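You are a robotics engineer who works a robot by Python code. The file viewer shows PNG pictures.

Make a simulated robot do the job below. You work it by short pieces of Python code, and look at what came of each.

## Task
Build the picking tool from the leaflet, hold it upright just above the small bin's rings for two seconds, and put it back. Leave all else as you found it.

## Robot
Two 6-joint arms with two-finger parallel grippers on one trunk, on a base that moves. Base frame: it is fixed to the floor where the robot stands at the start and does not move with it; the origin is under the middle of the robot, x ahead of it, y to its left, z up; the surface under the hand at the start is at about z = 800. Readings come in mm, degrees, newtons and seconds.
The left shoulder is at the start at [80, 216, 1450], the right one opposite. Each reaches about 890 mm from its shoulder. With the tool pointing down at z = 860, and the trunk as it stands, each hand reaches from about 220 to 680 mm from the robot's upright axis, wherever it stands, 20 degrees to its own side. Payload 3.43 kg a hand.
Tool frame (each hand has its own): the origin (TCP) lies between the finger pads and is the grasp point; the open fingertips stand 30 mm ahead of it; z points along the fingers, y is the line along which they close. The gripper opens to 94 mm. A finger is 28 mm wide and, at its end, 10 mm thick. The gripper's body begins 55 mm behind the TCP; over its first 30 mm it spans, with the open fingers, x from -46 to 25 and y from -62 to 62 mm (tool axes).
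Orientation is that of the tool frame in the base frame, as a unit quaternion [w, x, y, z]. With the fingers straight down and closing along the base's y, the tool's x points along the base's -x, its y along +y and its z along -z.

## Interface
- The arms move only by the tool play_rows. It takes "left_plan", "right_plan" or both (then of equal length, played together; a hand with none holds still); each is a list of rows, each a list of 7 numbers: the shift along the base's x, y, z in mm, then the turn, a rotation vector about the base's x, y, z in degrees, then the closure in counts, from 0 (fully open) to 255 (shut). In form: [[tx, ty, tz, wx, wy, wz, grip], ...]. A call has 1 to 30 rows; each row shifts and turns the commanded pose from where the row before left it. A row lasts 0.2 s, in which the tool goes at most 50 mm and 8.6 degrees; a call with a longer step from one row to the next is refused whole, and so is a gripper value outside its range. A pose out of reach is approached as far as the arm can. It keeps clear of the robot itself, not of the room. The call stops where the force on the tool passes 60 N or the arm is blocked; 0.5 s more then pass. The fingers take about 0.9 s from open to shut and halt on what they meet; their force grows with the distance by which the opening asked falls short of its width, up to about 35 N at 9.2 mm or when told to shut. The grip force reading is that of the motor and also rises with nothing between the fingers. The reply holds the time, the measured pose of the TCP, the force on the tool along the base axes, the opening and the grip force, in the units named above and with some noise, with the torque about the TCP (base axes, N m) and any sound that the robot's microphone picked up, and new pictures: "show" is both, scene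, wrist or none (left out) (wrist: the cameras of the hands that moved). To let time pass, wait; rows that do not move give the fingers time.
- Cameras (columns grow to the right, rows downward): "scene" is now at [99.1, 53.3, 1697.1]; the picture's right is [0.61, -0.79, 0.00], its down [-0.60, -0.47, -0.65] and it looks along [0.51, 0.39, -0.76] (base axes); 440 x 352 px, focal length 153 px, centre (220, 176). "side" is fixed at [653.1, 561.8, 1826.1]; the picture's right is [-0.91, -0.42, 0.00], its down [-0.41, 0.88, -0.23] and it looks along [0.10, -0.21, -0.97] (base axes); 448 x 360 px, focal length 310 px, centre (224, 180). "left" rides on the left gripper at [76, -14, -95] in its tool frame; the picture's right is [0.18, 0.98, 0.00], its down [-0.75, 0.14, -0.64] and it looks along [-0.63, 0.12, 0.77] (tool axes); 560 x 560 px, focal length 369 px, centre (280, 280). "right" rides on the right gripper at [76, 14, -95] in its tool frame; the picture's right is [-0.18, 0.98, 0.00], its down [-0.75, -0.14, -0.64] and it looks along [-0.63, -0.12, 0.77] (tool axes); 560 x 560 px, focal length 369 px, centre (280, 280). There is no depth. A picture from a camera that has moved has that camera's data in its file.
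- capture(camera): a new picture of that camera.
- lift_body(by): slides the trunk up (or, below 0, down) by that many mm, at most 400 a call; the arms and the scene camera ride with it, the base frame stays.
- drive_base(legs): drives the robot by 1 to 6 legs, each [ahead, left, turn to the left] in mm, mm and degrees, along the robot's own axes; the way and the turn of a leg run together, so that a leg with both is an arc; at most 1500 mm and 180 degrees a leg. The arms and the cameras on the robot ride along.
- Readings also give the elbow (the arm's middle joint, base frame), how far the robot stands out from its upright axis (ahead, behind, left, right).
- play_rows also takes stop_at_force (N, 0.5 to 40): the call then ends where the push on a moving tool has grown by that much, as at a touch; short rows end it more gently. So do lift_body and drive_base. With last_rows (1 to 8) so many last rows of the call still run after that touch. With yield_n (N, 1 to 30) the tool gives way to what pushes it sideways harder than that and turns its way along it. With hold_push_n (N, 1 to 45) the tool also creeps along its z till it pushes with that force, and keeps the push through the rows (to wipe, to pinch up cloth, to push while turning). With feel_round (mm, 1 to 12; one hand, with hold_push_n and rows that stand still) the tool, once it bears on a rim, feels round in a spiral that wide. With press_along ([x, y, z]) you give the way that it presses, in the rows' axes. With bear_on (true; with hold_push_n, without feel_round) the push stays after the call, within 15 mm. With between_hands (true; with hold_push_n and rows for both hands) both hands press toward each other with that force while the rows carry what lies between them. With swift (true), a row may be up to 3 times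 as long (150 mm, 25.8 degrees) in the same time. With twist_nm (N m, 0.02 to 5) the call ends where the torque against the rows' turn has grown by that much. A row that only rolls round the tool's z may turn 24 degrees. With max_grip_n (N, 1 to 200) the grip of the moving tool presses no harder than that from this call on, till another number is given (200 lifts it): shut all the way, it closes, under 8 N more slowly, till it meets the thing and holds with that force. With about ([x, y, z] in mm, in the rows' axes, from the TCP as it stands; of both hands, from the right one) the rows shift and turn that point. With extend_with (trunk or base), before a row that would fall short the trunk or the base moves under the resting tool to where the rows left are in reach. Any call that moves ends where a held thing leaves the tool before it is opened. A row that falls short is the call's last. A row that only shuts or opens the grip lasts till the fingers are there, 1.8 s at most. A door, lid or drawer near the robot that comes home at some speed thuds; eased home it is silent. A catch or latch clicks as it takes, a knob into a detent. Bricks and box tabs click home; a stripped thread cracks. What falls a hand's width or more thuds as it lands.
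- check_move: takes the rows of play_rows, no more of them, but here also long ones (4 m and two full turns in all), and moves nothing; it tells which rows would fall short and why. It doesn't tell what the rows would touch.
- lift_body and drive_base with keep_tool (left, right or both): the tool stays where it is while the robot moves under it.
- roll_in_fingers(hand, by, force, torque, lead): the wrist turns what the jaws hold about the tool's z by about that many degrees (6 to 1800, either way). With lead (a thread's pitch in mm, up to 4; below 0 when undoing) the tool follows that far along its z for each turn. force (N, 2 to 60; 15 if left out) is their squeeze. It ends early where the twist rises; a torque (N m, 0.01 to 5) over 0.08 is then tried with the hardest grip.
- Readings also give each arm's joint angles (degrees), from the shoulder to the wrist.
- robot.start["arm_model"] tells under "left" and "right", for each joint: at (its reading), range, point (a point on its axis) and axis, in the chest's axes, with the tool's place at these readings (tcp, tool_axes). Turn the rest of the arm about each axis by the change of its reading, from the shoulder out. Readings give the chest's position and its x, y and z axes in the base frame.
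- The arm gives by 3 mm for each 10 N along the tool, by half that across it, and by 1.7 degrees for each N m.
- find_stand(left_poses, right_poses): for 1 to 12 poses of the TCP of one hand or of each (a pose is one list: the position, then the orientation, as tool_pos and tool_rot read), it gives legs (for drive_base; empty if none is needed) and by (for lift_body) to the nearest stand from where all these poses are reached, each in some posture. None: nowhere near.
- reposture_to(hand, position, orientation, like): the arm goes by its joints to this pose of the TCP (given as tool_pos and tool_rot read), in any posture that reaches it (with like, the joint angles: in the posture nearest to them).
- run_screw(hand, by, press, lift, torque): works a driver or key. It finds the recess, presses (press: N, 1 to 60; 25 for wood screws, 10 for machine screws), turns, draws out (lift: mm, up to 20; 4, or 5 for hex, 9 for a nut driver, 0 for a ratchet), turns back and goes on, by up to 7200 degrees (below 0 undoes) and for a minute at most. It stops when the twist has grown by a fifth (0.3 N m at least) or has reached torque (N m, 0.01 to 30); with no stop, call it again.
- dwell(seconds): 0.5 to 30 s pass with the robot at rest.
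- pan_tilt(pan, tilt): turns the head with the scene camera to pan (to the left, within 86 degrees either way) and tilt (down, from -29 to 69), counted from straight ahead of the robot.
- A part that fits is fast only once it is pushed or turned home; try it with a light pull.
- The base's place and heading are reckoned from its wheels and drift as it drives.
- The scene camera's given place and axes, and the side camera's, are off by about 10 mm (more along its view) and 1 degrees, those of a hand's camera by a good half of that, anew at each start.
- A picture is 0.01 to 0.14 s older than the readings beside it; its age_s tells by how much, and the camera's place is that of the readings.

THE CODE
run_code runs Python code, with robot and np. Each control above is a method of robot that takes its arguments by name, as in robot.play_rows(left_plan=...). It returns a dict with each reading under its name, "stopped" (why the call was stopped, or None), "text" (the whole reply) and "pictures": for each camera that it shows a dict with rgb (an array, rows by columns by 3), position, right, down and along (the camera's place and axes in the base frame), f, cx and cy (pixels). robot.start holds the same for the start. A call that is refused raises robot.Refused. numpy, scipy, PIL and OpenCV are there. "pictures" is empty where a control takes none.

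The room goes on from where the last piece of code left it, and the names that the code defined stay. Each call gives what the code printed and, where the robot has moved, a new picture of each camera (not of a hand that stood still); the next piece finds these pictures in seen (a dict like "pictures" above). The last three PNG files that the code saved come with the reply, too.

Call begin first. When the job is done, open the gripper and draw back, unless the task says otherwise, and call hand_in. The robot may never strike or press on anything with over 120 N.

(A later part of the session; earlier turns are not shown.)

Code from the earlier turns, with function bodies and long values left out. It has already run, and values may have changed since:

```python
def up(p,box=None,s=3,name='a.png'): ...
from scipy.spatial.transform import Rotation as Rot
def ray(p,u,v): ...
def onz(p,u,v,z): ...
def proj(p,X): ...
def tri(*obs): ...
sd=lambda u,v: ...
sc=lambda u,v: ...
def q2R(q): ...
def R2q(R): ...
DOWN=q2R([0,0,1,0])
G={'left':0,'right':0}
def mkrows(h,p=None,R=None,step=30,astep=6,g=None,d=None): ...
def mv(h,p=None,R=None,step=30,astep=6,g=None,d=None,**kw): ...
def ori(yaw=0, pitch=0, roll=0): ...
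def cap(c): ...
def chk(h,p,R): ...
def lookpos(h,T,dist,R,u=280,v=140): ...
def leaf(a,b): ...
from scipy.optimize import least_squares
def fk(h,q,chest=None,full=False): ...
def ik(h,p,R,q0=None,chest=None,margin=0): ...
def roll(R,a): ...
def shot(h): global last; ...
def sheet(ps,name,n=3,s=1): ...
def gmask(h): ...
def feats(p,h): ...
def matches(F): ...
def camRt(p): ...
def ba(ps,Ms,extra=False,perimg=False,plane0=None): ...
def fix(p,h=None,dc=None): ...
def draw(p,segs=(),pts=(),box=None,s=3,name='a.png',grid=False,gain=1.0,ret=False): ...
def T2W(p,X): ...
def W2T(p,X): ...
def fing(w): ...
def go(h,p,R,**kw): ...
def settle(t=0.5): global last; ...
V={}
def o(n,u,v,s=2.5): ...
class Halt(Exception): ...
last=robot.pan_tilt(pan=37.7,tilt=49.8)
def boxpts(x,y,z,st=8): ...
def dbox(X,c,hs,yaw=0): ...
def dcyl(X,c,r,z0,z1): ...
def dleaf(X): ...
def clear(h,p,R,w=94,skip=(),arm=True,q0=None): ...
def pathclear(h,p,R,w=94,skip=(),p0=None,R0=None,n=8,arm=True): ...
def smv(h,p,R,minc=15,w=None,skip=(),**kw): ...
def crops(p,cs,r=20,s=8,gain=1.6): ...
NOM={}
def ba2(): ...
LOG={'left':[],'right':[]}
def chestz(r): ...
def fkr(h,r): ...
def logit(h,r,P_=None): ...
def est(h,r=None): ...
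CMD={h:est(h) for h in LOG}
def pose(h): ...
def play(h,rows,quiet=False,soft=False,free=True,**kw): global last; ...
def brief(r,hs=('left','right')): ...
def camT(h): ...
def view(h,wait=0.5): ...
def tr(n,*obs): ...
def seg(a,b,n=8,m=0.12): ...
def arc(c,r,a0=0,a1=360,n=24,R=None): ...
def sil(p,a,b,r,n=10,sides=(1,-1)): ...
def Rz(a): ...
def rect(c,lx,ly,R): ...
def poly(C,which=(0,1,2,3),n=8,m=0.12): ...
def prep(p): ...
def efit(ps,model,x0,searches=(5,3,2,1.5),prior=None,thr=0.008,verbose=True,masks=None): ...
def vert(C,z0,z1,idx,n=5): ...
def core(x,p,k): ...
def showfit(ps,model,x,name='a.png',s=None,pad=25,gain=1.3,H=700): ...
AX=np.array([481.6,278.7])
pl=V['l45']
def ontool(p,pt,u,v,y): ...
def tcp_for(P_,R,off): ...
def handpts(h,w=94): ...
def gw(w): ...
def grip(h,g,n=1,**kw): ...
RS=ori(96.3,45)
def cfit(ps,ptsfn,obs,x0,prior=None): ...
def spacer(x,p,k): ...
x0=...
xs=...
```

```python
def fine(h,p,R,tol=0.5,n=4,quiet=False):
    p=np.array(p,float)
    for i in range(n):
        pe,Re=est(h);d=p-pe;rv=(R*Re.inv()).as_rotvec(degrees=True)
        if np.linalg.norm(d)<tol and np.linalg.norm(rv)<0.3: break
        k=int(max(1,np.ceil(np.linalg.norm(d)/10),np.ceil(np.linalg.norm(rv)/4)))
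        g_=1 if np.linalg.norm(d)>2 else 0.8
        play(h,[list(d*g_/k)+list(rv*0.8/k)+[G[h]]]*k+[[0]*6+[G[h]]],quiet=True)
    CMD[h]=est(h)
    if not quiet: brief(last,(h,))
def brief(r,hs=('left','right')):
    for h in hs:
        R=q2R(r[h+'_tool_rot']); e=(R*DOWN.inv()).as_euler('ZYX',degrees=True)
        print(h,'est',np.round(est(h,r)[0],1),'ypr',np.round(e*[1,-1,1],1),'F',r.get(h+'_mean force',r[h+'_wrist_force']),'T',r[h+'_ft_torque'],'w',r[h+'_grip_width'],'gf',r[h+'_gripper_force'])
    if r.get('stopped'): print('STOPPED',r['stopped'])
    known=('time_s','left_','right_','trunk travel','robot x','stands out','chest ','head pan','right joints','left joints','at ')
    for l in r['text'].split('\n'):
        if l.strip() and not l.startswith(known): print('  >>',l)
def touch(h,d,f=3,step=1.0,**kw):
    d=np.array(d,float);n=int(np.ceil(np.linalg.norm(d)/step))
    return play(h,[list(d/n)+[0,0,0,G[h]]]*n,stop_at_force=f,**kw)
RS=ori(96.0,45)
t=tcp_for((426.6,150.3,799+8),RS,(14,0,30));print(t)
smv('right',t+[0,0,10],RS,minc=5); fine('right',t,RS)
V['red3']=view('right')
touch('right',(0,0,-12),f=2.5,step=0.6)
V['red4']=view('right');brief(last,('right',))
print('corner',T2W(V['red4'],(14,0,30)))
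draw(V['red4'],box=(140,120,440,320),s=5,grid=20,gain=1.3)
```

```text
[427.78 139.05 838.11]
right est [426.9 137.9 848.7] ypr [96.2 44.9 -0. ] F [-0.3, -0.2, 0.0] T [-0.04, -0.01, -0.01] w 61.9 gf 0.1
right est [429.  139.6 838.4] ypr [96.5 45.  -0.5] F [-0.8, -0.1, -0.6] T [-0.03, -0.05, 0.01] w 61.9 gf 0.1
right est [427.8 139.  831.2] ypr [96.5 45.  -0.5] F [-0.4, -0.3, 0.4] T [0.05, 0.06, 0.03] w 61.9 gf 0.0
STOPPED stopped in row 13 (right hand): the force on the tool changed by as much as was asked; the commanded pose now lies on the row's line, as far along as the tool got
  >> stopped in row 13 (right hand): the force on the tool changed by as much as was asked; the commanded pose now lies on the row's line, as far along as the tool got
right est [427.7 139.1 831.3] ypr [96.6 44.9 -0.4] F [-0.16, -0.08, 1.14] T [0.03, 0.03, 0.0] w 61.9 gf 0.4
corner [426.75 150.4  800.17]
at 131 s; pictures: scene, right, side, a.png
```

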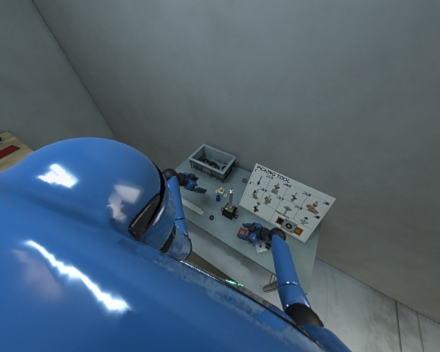

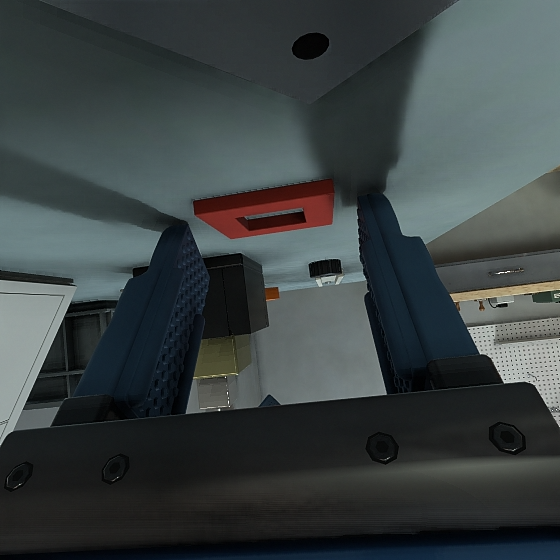

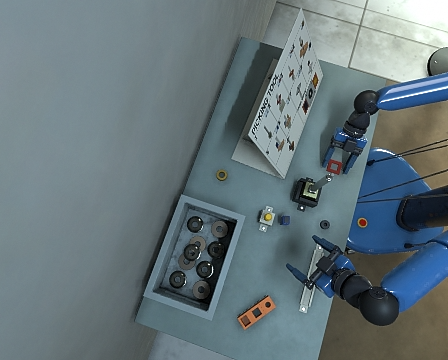

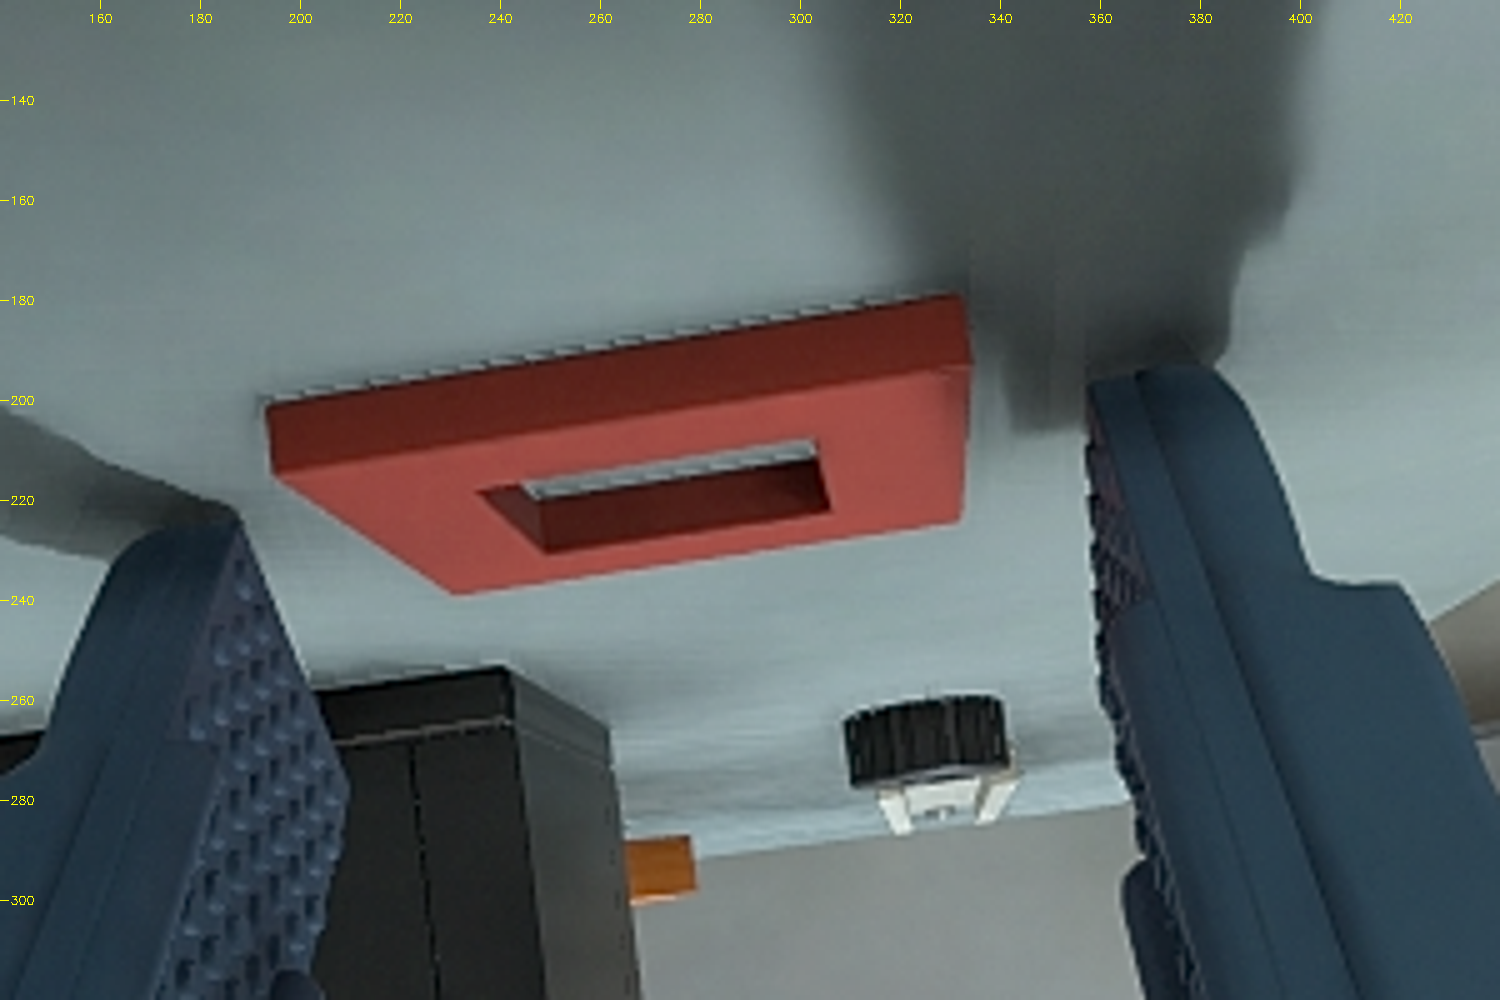

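```python
def spc(x,p,k):
    c=x[:3];R=Rot.from_euler('ZYX',x[3:6],degrees=True)
    return np.vstack([poly(rect(c,44,44,R)),poly(rect(c,23.1,23.1,R)),poly(rect(c-R.apply([0,0,5]),44,44,R),(0,))])
xs=efit([V['red4']],spc,np.r_[426.6,150.4,804.2,6,0,0],searches=(4,2,1.5),prior=[50]*4+[.3,.3])
print('in tool',W2T(V['red4'],xs[:3]))
grip('right',255,n=2,max_grip_n=22)
settle(0.7);brief(last,('right',))
mv('right',d=(0,0,12),step=3)
V['red5']=view('right');brief(last,('right',))
draw(V['red5'],box=(140,120,440,320),s=5,grid=20,gain=1.3)
```

```text
fit [426.03 151.09 803.92   6.    -0.04   0.08] med 0.13 n 78
in tool [10.79  0.61 27.89]
right est [428.8 139.2 831.5] ypr [96.3 45.1 -0.2] F [-0.59, -0.17, 0.92] T [0.0, 0.01, 0.03] w 43.1 gf 20.2
right est [428.8 139.  831.3] ypr [96.3 45.1 -0.2] F [-0.17, -0.17, 1.21] T [-0.02, 0.01, 0.0] w 43.1 gf 19.6
right est [427.7 139.2 843. ] ypr [96.3 45.  -0.3] F [0.0, 0.9, 0.2] T [0.01, -0.08, -0.02] w 43.1 gf 19.5
right est [427.4 139.1 842.3] ypr [96.4 45.2 -0.1] F [-0.39, 0.11, -0.07] T [-0.01, -0.01, -0.03] w 43.1 gf 20.0
at 135 s; pictures: scene, right, side, a.png
```

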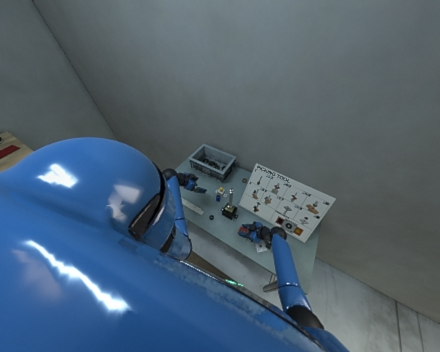

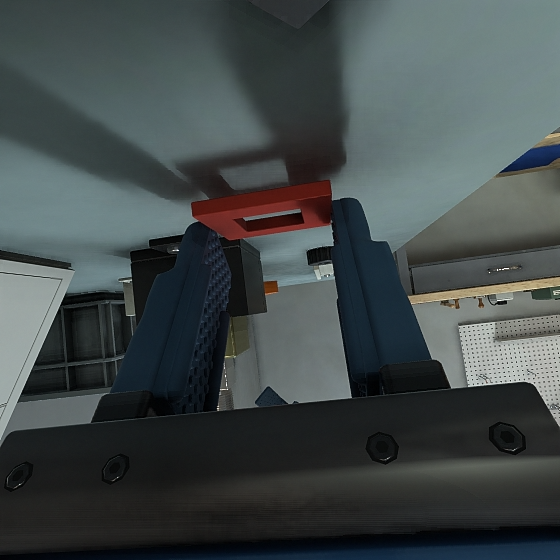

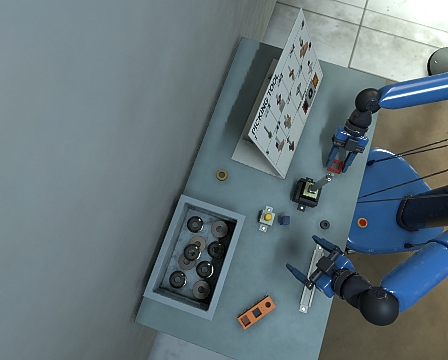

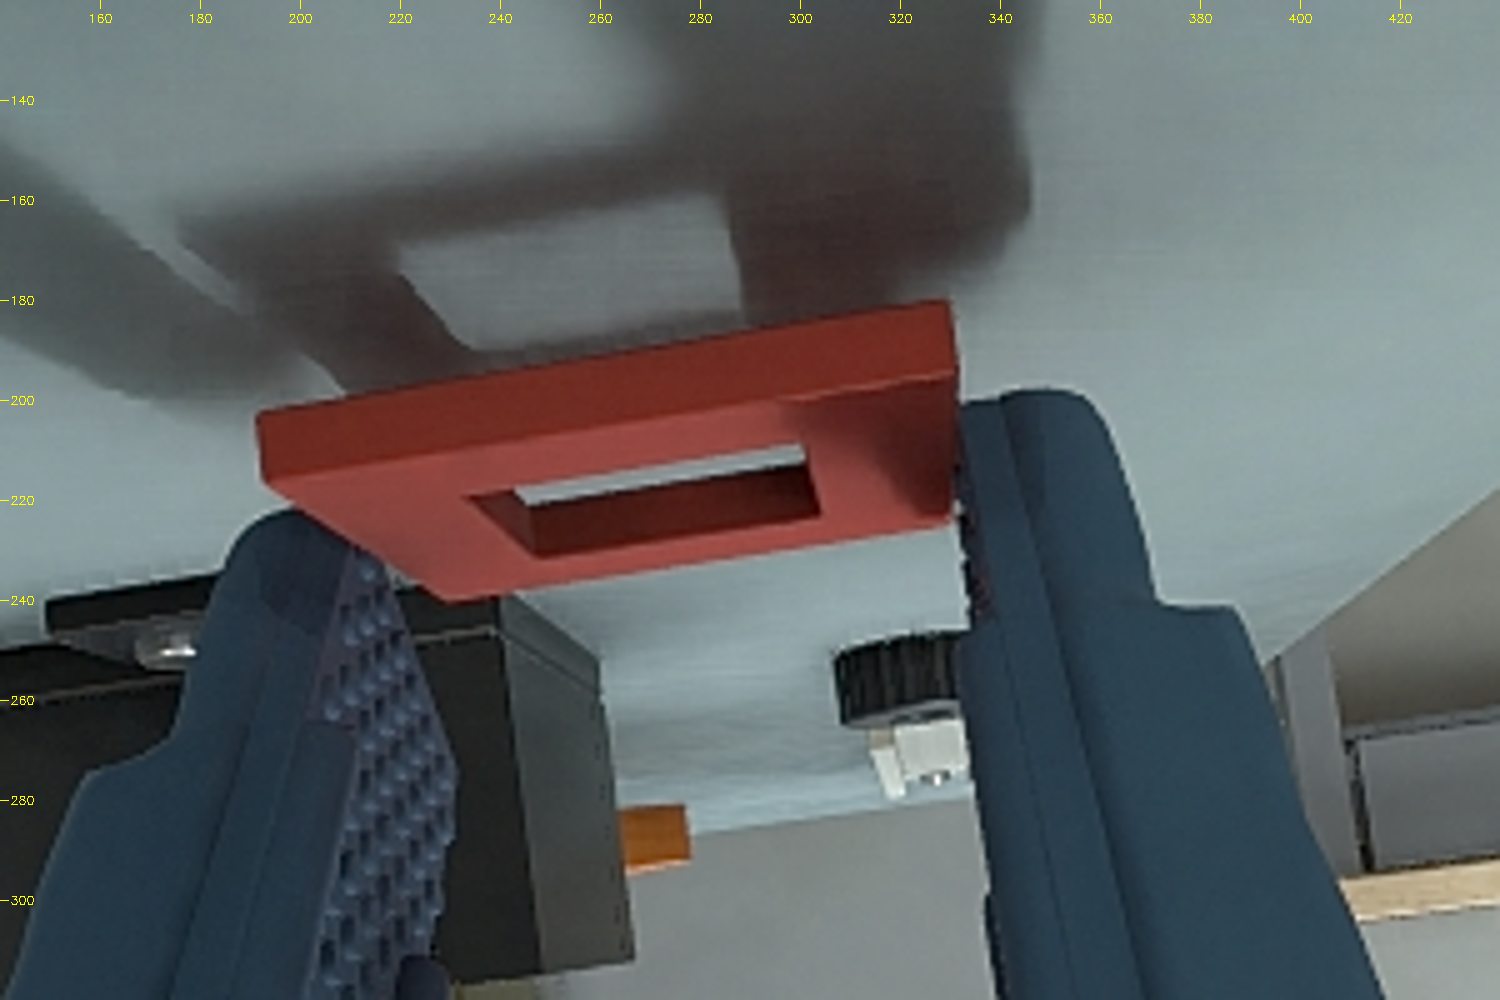

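```python
xs=efit([V['red5']],spc,np.r_[T2W(V['red5'],(10.6,0,27.8)),6.3,0,0],searches=(3,2,1.5),prior=[50]*4+[3,3])
OFF=W2T(V['red5'],xs[:3]);print(OFF)
RS=ori(96.5,45)
smv('right',(430,140,1120),RS,minc=8)
t=tcp_for((*AX,1068+5+10),RS,OFF)
smv('right',t,RS,minc=8); fine('right',t,RS)
RL=ori(-20,45)
tl=lookpos('left',(*AX,1065),235,RL,280,170);print(tl)
smv('left',tl,RL)
a=view('right');b=view('left',0)
draw(a,box=(160,60,400,300),s=4,grid=20,gain=1.3);draw(b,box=(160,60,400,300),s=4,grid=20,gain=1.3,name='b.png')
```

```text
fit [426.21 151.02 815.27   6.11   0.07  -0.04] med 0.11 n 78
[10.63 -0.12 27.59]
right est [ 429.1  140.1 1119.5] ypr [96.4 45.1 -0.1] F [-0.1, -0.2, -0.1] T [0.0, 0.0, -0.01] w 43.1 gf 20.0
right est [ 485.   266.3 1113.7] ypr [96.4 45.   0.1] F [-0.9, 0.1, -0.1] T [-0.02, 0.0, -0.01] w 43.1 gf 19.5
right est [ 482.9  267.  1109.8] ypr [96.4 45.   0.1] F [1.1, -0.4, 0.1] T [0.03, -0.01, 0.0] w 43.1 gf 20.2
[ 389.93  308.26 1139.62]
left est [ 389.1  306.2 1138.6] ypr [-20.   44.8  -0.1] F [0.3, -0.6, 0.3] T [0.0, -0.03, -0.02] w 93.9 gf 0.1
at 142 s; pictures: scene, right, left, side, a.png, b.png
```

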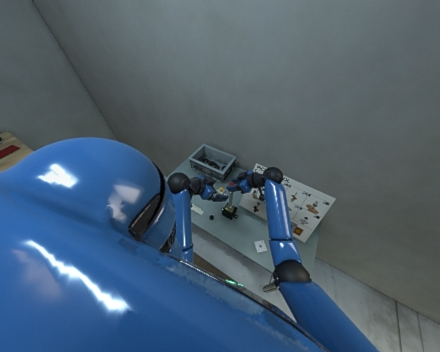

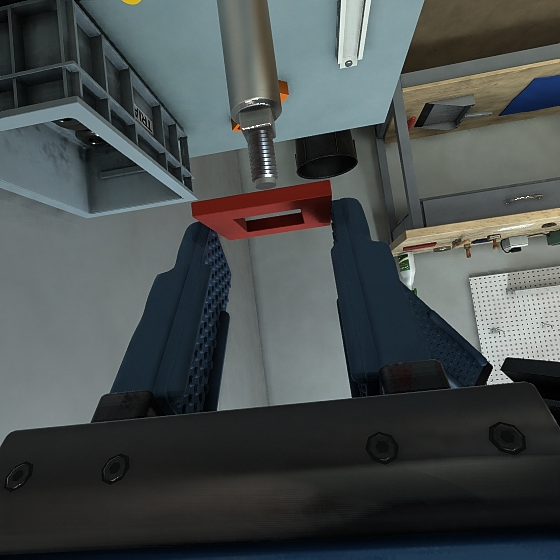

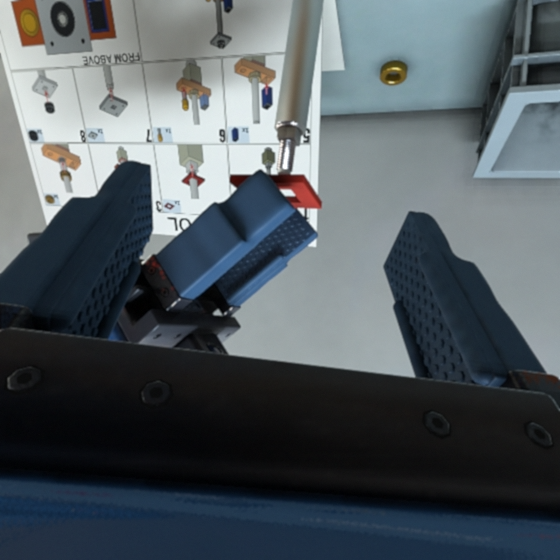

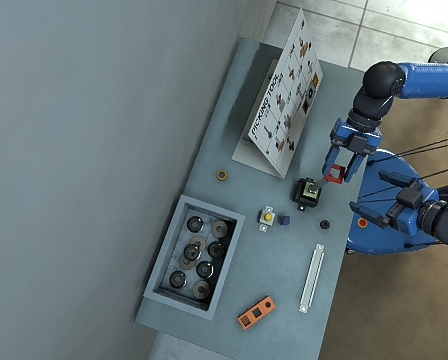

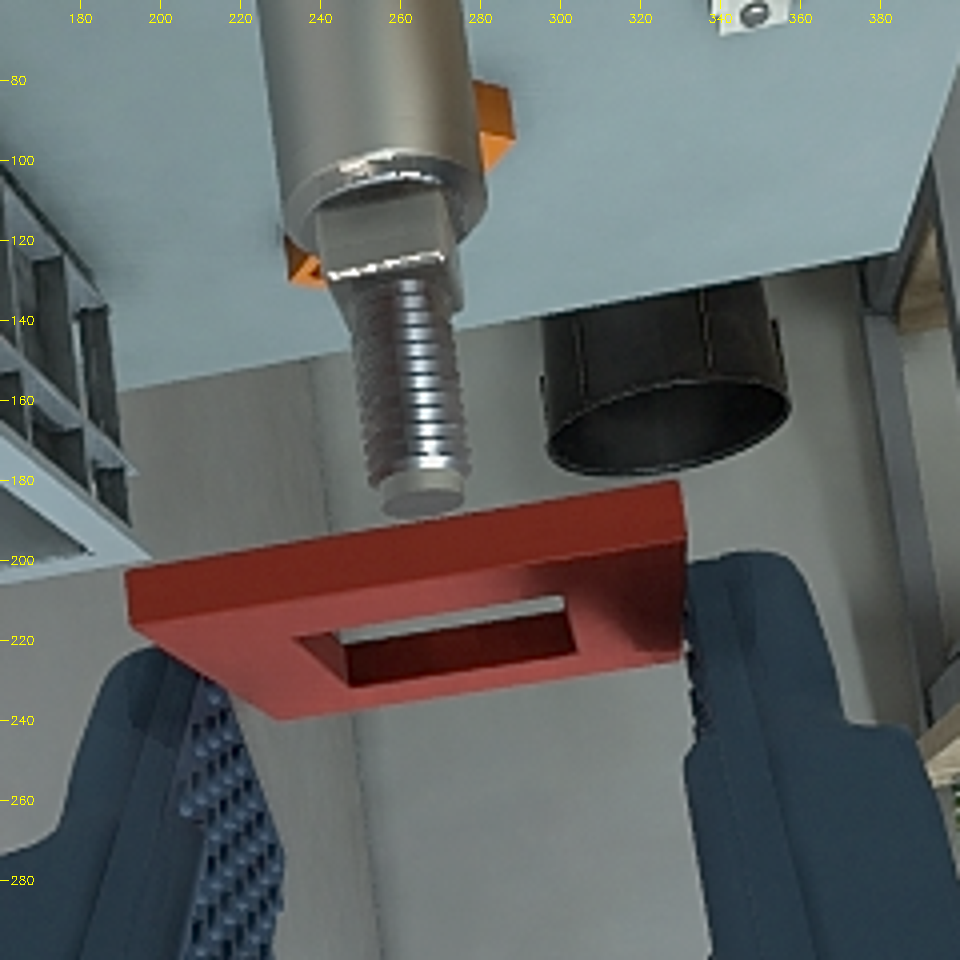

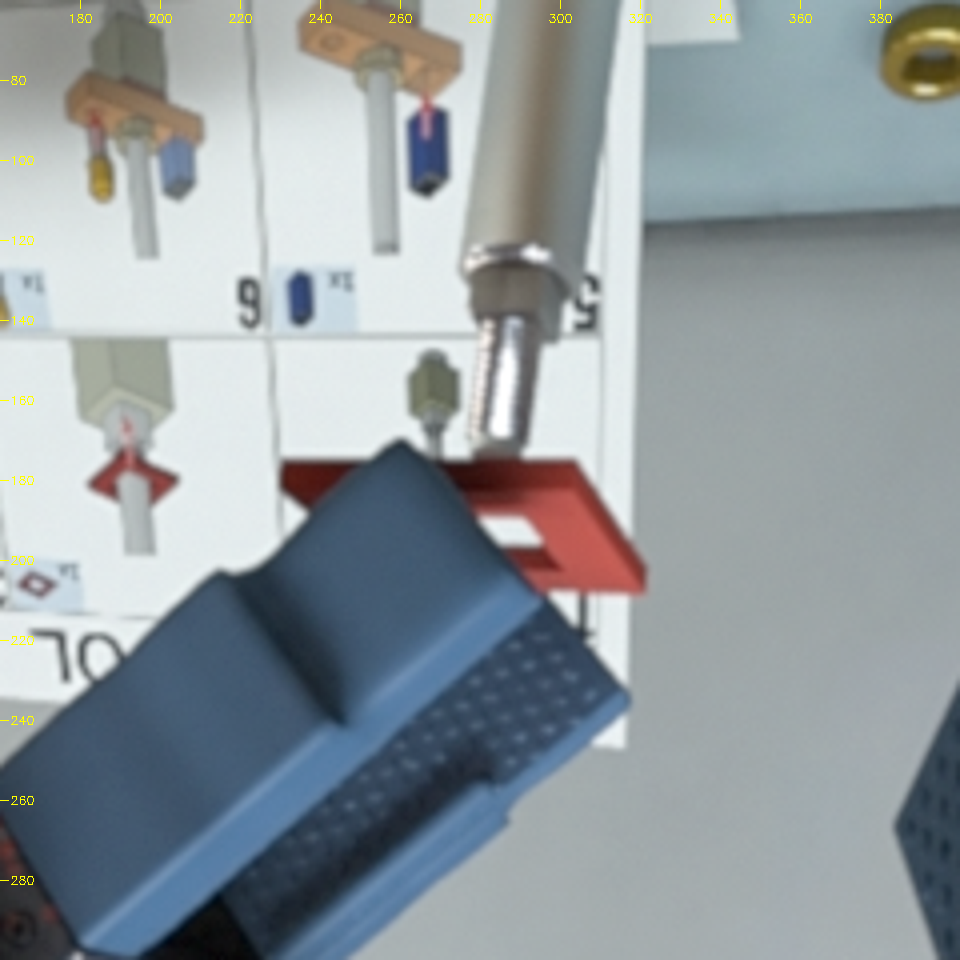

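```python
def azi(p,X): d=np.array(X)[:2]-p['position'][:2];return np.arctan2(d[1],d[0]),np.linalg.norm(d)
def fitshaft(p,z0,z1,c0=None,r=9.9,S=(5,3,1.5),mask=None,verbose=True):
    c0=AX if c0 is None else c0
    m=lambda x,p,k:sil(p,(x[0],x[1],z0),(x[0],x[1],z1),x[2],14)
    x=efit([p],m,np.r_[c0,r],searches=S,prior=[3,3,1],verbose=verbose,masks=None if mask is None else [mask]);return x,m
def reloff(obs):
    A=[];b_=[]
    for p,P_,S_ in obs:
        a1,d1=azi(p,P_);a2,d2=azi(p,S_);A.append([-np.sin(a2),np.cos(a2)]);b_.append(np.angle(np.exp(1j*(a1-a2)))*d2)
    print('laterals',np.round(b_,2));return np.linalg.lstsq(np.array(A),np.array(b_),rcond=None)[0]
sa,m1=fitshaft(a,990,1036);sb,m2=fitshaft(b,960,1036)
pa=efit([a],spc,np.r_[T2W(a,OFF),6.3,0,0],searches=(2,1.5),prior=[50]*4+[3,3]);print(W2T(a,pa[:3]))
def spcL(x,p,k):
    c=x[:3];R=Rz(pa[3]);C=rect(c,44,44,R);Hh=rect(c,23.1,23.1,R);B=C-[0,0,5]
    return np.vstack([seg(C[2],C[3],8),seg(B[3],B[3]+(B[0]-B[3])*.35,4),seg(B[0],B[0]+(B[3]-B[0])*.25,3),seg(C[2],C[2]+(C[1]-C[2])*.45,4),seg(B[0],C[0],3),seg(B[3],C[3],3),seg(Hh[2],Hh[3],5)])
pb=efit([b],spcL,pa[:3],searches=(3,2,1.5),prior=[2,2,2])
print(reloff([(a,pa,sa),(b,pb,sb)]))
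showfit([b],lambda x,p,k:np.vstack([spcL(pb,p,k),m2(sb,p,k)]),0,H=1000)
print('tip',tri((a,266,184),(b,284.5,172.5)))
```

```text
fit [481.16 278.85   9.6 ] med 0.07 n 26
fit [481.69 278.65   9.51] med 0.05 n 31
fit [ 480.89  279.5  1083.63    6.58    0.45    0.01] med 0.11 n 78
[10.71 -0.06 27.37]
fit [ 480.14  278.71 1084.86] med 0.39 n 33
laterals [ 0.29 -0.35]
[-0.29 -0.28]
tip (array([ 480.95,  279.23, 1069.16]), [0.3, 0.3])
at 142 s; pictures: a.png
```

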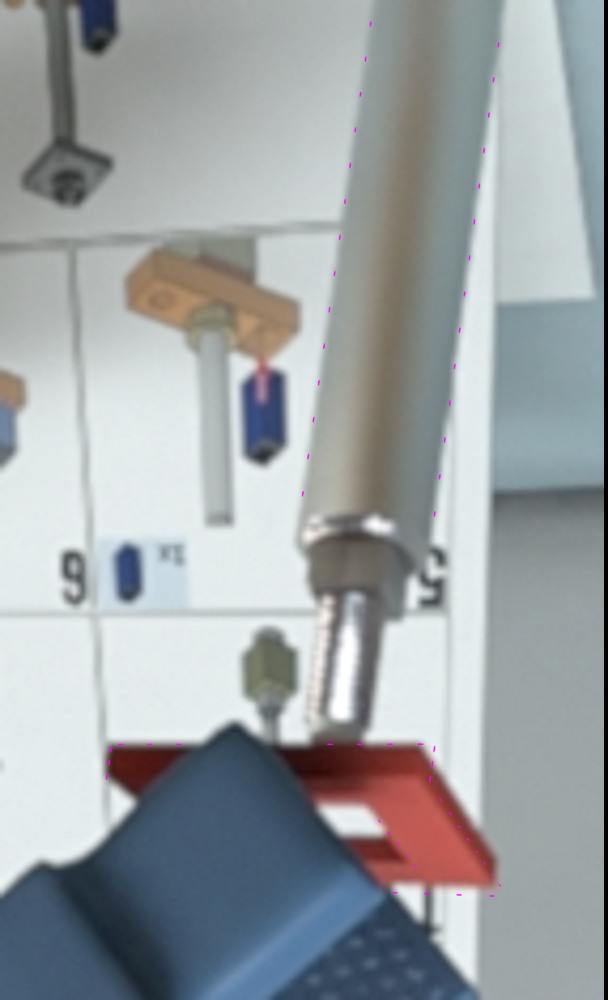

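```python
def descend(h,off,ztarget,xy,R,f=3,stage=25,step=2.5,tol=0.35):
    while True:
        pe,Re=est(h);P_=pe+Re.apply(off);dz=ztarget-P_[2]
        e=np.array(xy)-P_[:2]
        if dz>-0.7: break
        dz=max(dz,-stage); e=e*0.7 if np.linalg.norm(e)>tol else e*0
        rv=(R*Re.inv()).as_rotvec(degrees=True); rv=rv*0.5 if np.linalg.norm(rv)>0.3 else rv*0
        n=int(max(2,np.ceil(-dz/step)))
        r=play(h,[[e[0]/n,e[1]/n,dz/n,*(rv/n),G[h]]]*n,stop_at_force=f,quiet=True)
        pe,Re=est(h);print('part',pe+Re.apply(off),'F',r[h+'_wrist_force'])
        if r['stopped']: return False
    return True
AX=np.array([481.1,279.2])
descend('right',OFF,1030,AX,RS)
a=view('right');b=view('left',0)
draw(a,box=(160,60,400,340),s=3.5,grid=20,gain=1.3);draw(b,box=(160,20,400,300),s=3.5,grid=20,gain=1.3,name='b.png')
```

```text
part [ 480.31  280.19 1056.83] F [-0.4, 0.4, 0.6]
part [ 481.51  279.97 1032.03] F [0.1, -0.5, -0.3]
part [ 481.8   280.34 1030.55] F [0.1, -0.3, 1.1]
at 149 s; pictures: scene, right, side, a.png, b.png
```

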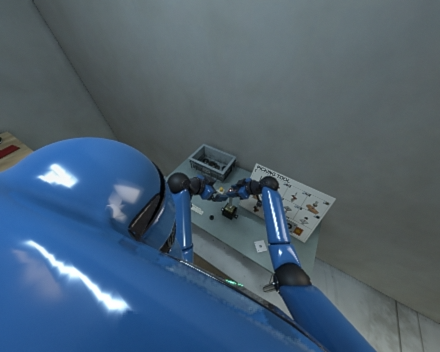

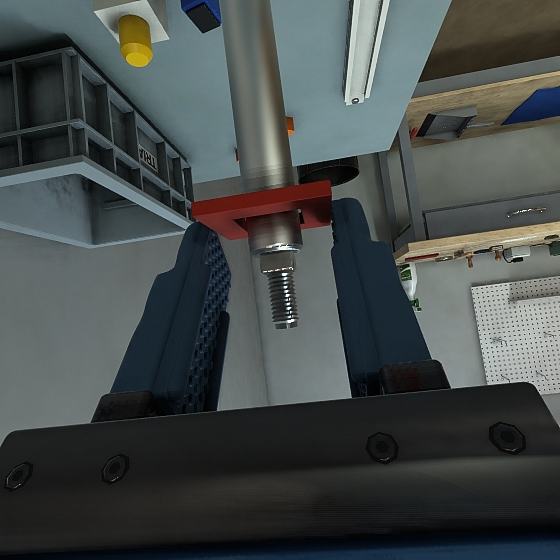

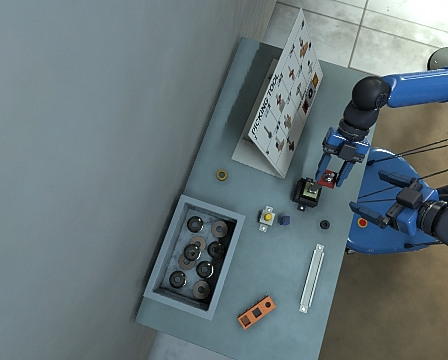

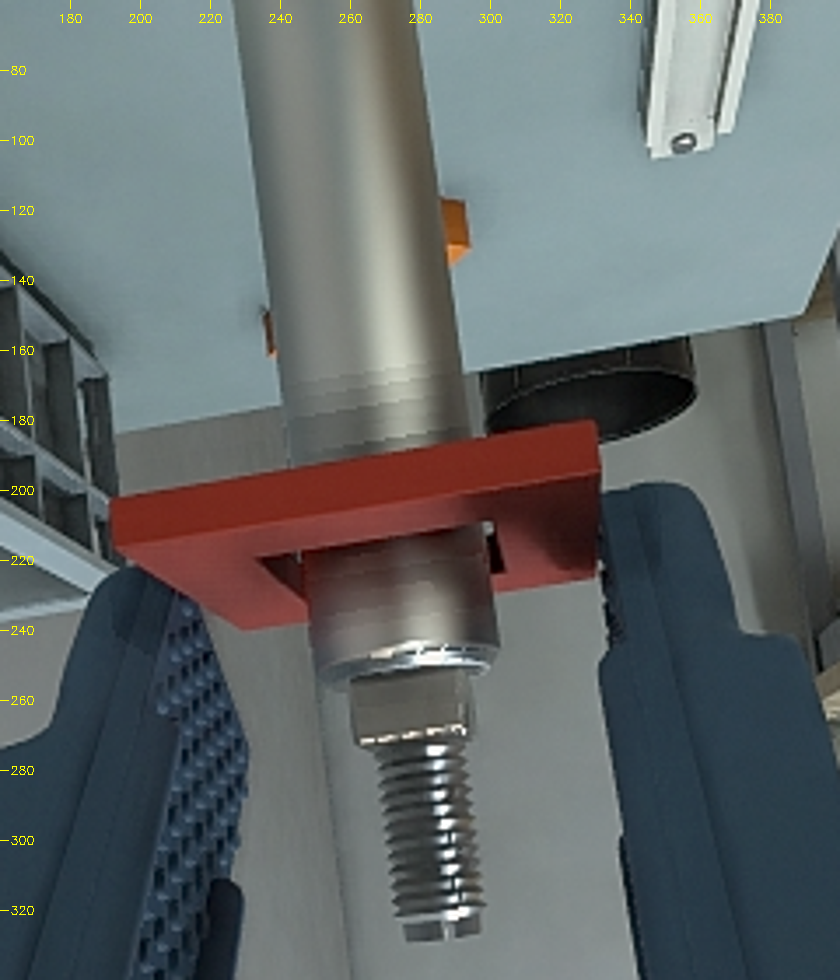

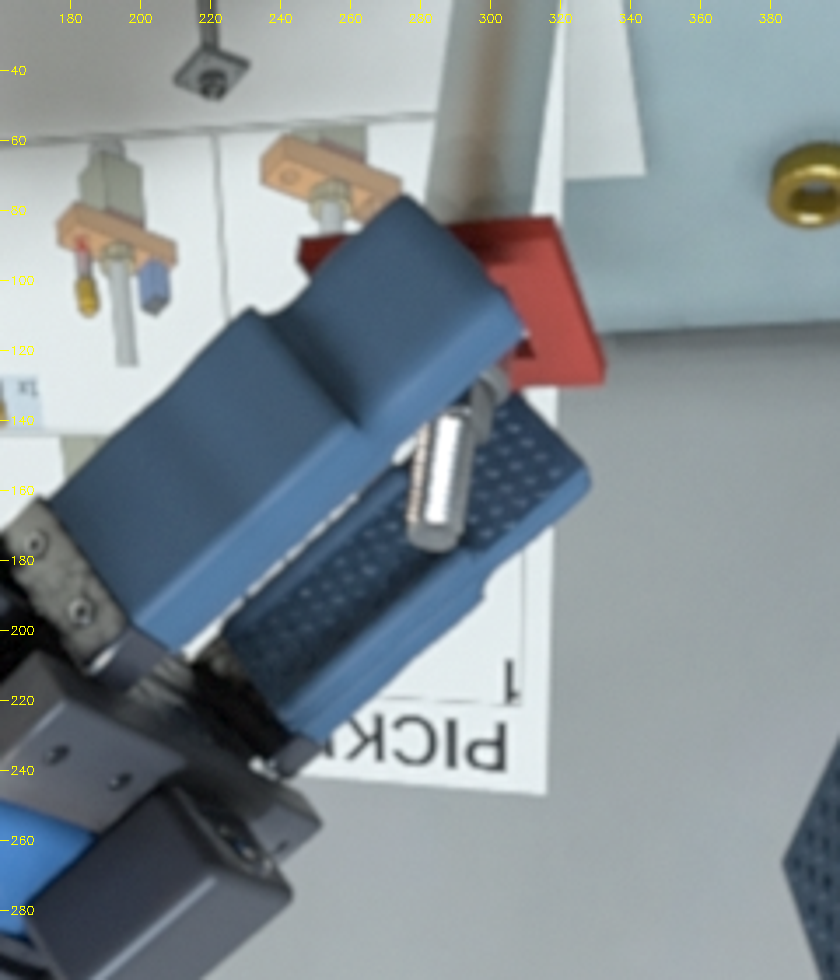

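```python
ok=descend('right',OFF,950,AX,RS)
b0=view('left');draw(b0,box=(120,0,420,300),s=3,grid=20,gain=1.3,name='c.png')
if ok: ok=descend('right',OFF,909,AX,RS)
RL=ori(-40,50)
tl=lookpos('left',(*AX,900),215,RL,280,190);print(tl)
smv('left',(400,335,1050),RL); smv('left',tl,RL)
a=view('right');b=view('left',0)
draw(a,box=(160,80,400,320),s=4,grid=20,gain=1.3);draw(b,box=(160,60,400,300),s=4,grid=20,gain=1.3,name='b.png')
```

```text
part [ 480.23  278.11 1005.4 ] F [0.2, 1.7, -0.1]
part [481.04 278.65 980.61] F [-0.6, 1.0, -0.1]
part [482.24 279.39 954.99] F [0.3, 0.7, 0.0]
part [481.74 279.04 950.55] F [0.3, 0.2, 0.6]
part [480.63 278.64 924.16] F [-0.6, 0.1, 0.1]
part [480.38 279.9  910.85] F [0.3, -0.2, -0.5]
part [481.2  278.99 907.75] F [-0.5, -0.6, 0.1]
[412.68 331.54 949.83]
left est [ 399.1  333.5 1049.6] ypr [-40.   50.2   0.1] F [0.3, -0.1, -0.7] T [-0.01, -0.01, -0.02] w 93.9 gf 0.0
left est [412.1 330.  949.6] ypr [-40.1  50.1   0.1] F [-0.3, -0.2, -0.7] T [-0.01, 0.01, -0.02] w 93.9 gf 0.0
at 165 s; pictures: scene, right, left, side, c.png, a.png, b.png
```

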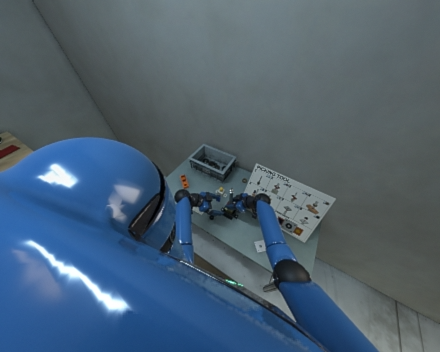

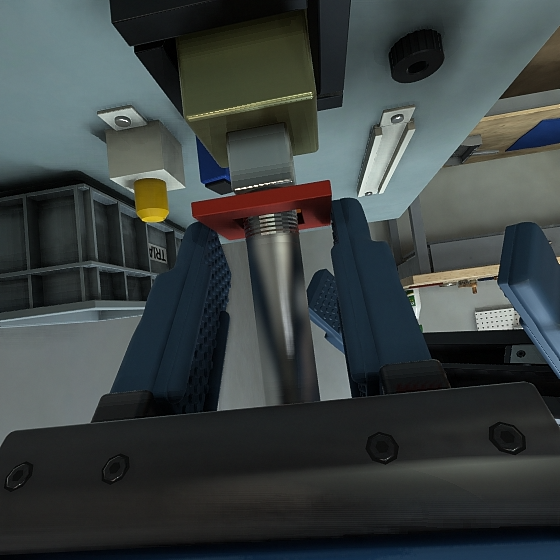

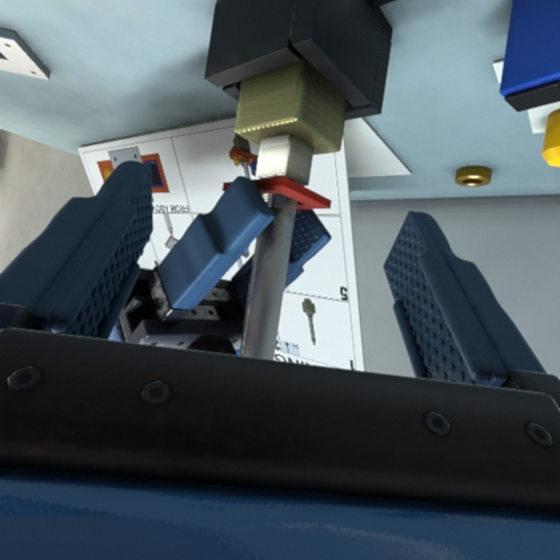

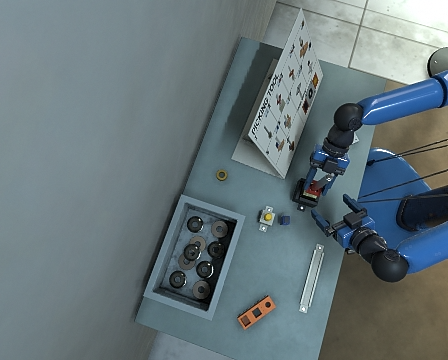

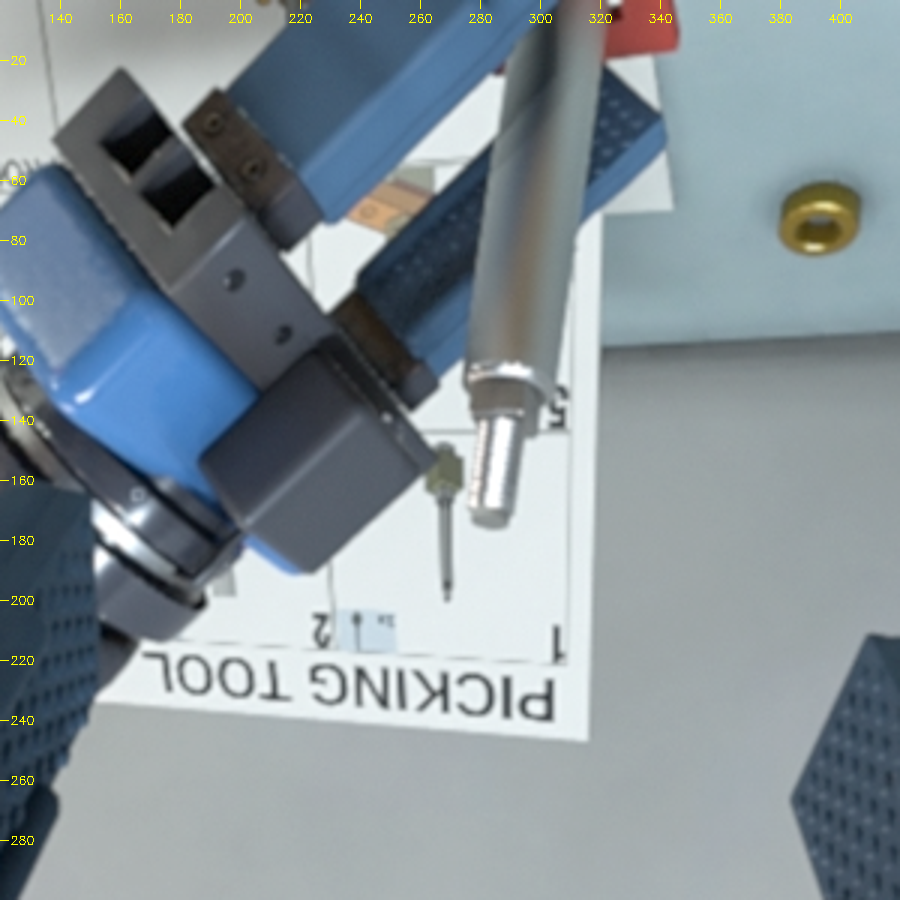

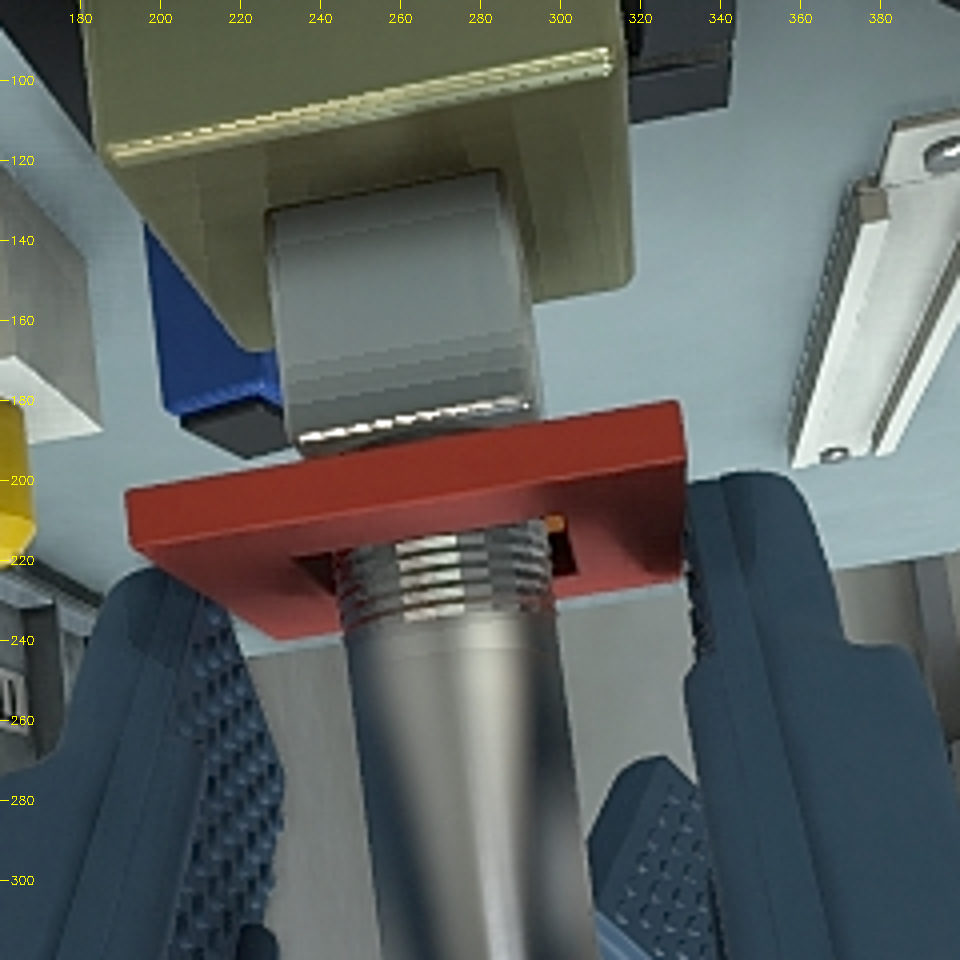

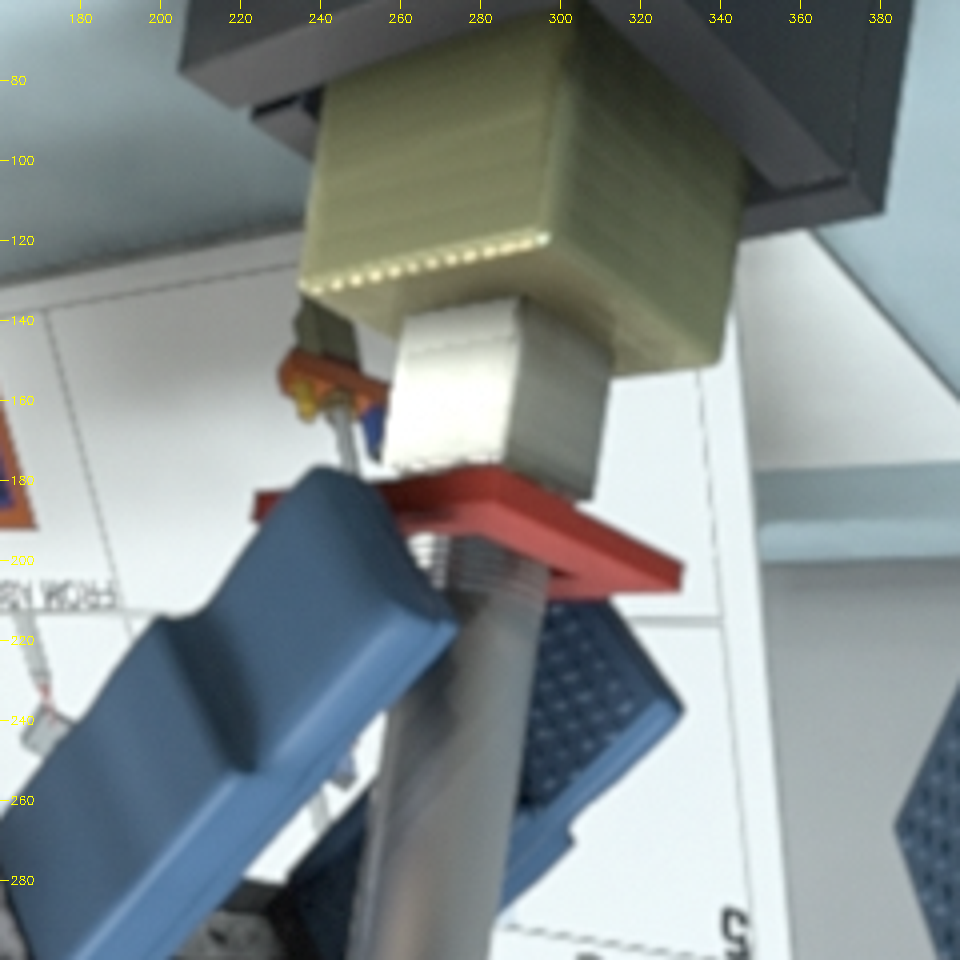

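```python
def coreR(x,p,k):
    cx,cy,z,yaw,nw=x[:5];c=np.array([cx,cy,z]);B=rect(c,44,44,yaw);N=rect(c,nw,nw,yaw)
    return np.vstack([seg(B[1]-[0,0,.3],B[2]-[0,0,.3],8),seg(B[3]-[0,0,.3],B[0]-[0,0,.3],8),seg(B[3],B[3]+(B[2]-B[3])*.2,4),seg(N[0],N[1],8),sil(p,c+[0,0,45],c+[0,0,85],x[5],12)])
def spcV(x,p,k):
    c=x[:3];R=Rot.from_euler('ZYX',x[3:6],degrees=True);C=rect(c,44,44,R);Hh=rect(c,23.1,23.1,R);B=C-R.apply([0,0,5])
    return np.vstack([poly(C,(0,1,3)),poly(B,(0,)),seg(Hh[0],Hh[1],8),seg(C[3],C[3]+(C[2]-C[3])*.2,4),seg(C[2],C[2]+(C[3]-C[2])*.15,3),seg(B[0],C[0],3),seg(B[1],C[1],3)])
ca=efit([a],coreR,np.r_[AX,875,6.5,22,9.7],searches=(4,2,1.5),prior=[50,50,50,50,1,1])
pa=efit([a],spcV,np.r_[T2W(a,OFF),6.3,0,0],searches=(2,1.5),prior=[50]*4+[3,3]);print(W2T(a,pa[:3]))
showfit([a],lambda x,p,k:np.vstack([coreR(ca,p,k),spcV(pa,p,k)]),0,H=1000,pad=10)
def coreL(x,p,k):
    c=np.r_[x[:2],ca[2]];B=rect(c,43,43,ca[3]);N=rect(c,21,21,ca[3])
    return np.vstack([vert(B,c[2]-18,c[2]-1,(0,2),8),vert(N,c[2]+3,c[2]+19,(0,2),8)])
def spcL(x,p,k):
    c=x[:3];R=Rz(pa[3]);C=rect(c,44,44,R);B=C-[0,0,5]
    return np.vstack([seg(B[0],C[0],5,.2),seg(B[2],C[2],5,.2),seg(B[3],B[2],8),seg(B[3],B[3]+(B[0]-B[3])*.4,4),seg(C[2],C[2]+(C[1]-C[2])*.5,5)])
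cb=efit([b],coreL,ca[:2],searches=(4,2,1.5),prior=[3,3]);pb=efit([b],spcL,pa[:3],searches=(4,2,1.5),prior=[3,3,3])
showfit([b],lambda x,p,k:np.vstack([coreL(cb,p,k),spcL(pb,p,k)]),0,H=900,pad=10,name='b.png')
print(reloff([(a,pa,ca),(b,pb,cb)]), pa[:2]-ca[:2])
```

```text
fit [481.31 281.46 874.62   5.66  22.33   9.82] med 0.15 n 58
fit [481.1  279.9  907.9    6.07  -0.16  -0.6 ] med 0.2 n 59
[10.15 -0.28 28.18]
fit [481.64 277.86] med 0.25 n 34
fit [485.33 273.75 906.74] med 0.31 n 30
laterals [ 0.19 -1.22]
[-0.21 -1.34] [-0.21 -1.56]
at 165 s; pictures: a.png, b.png
```

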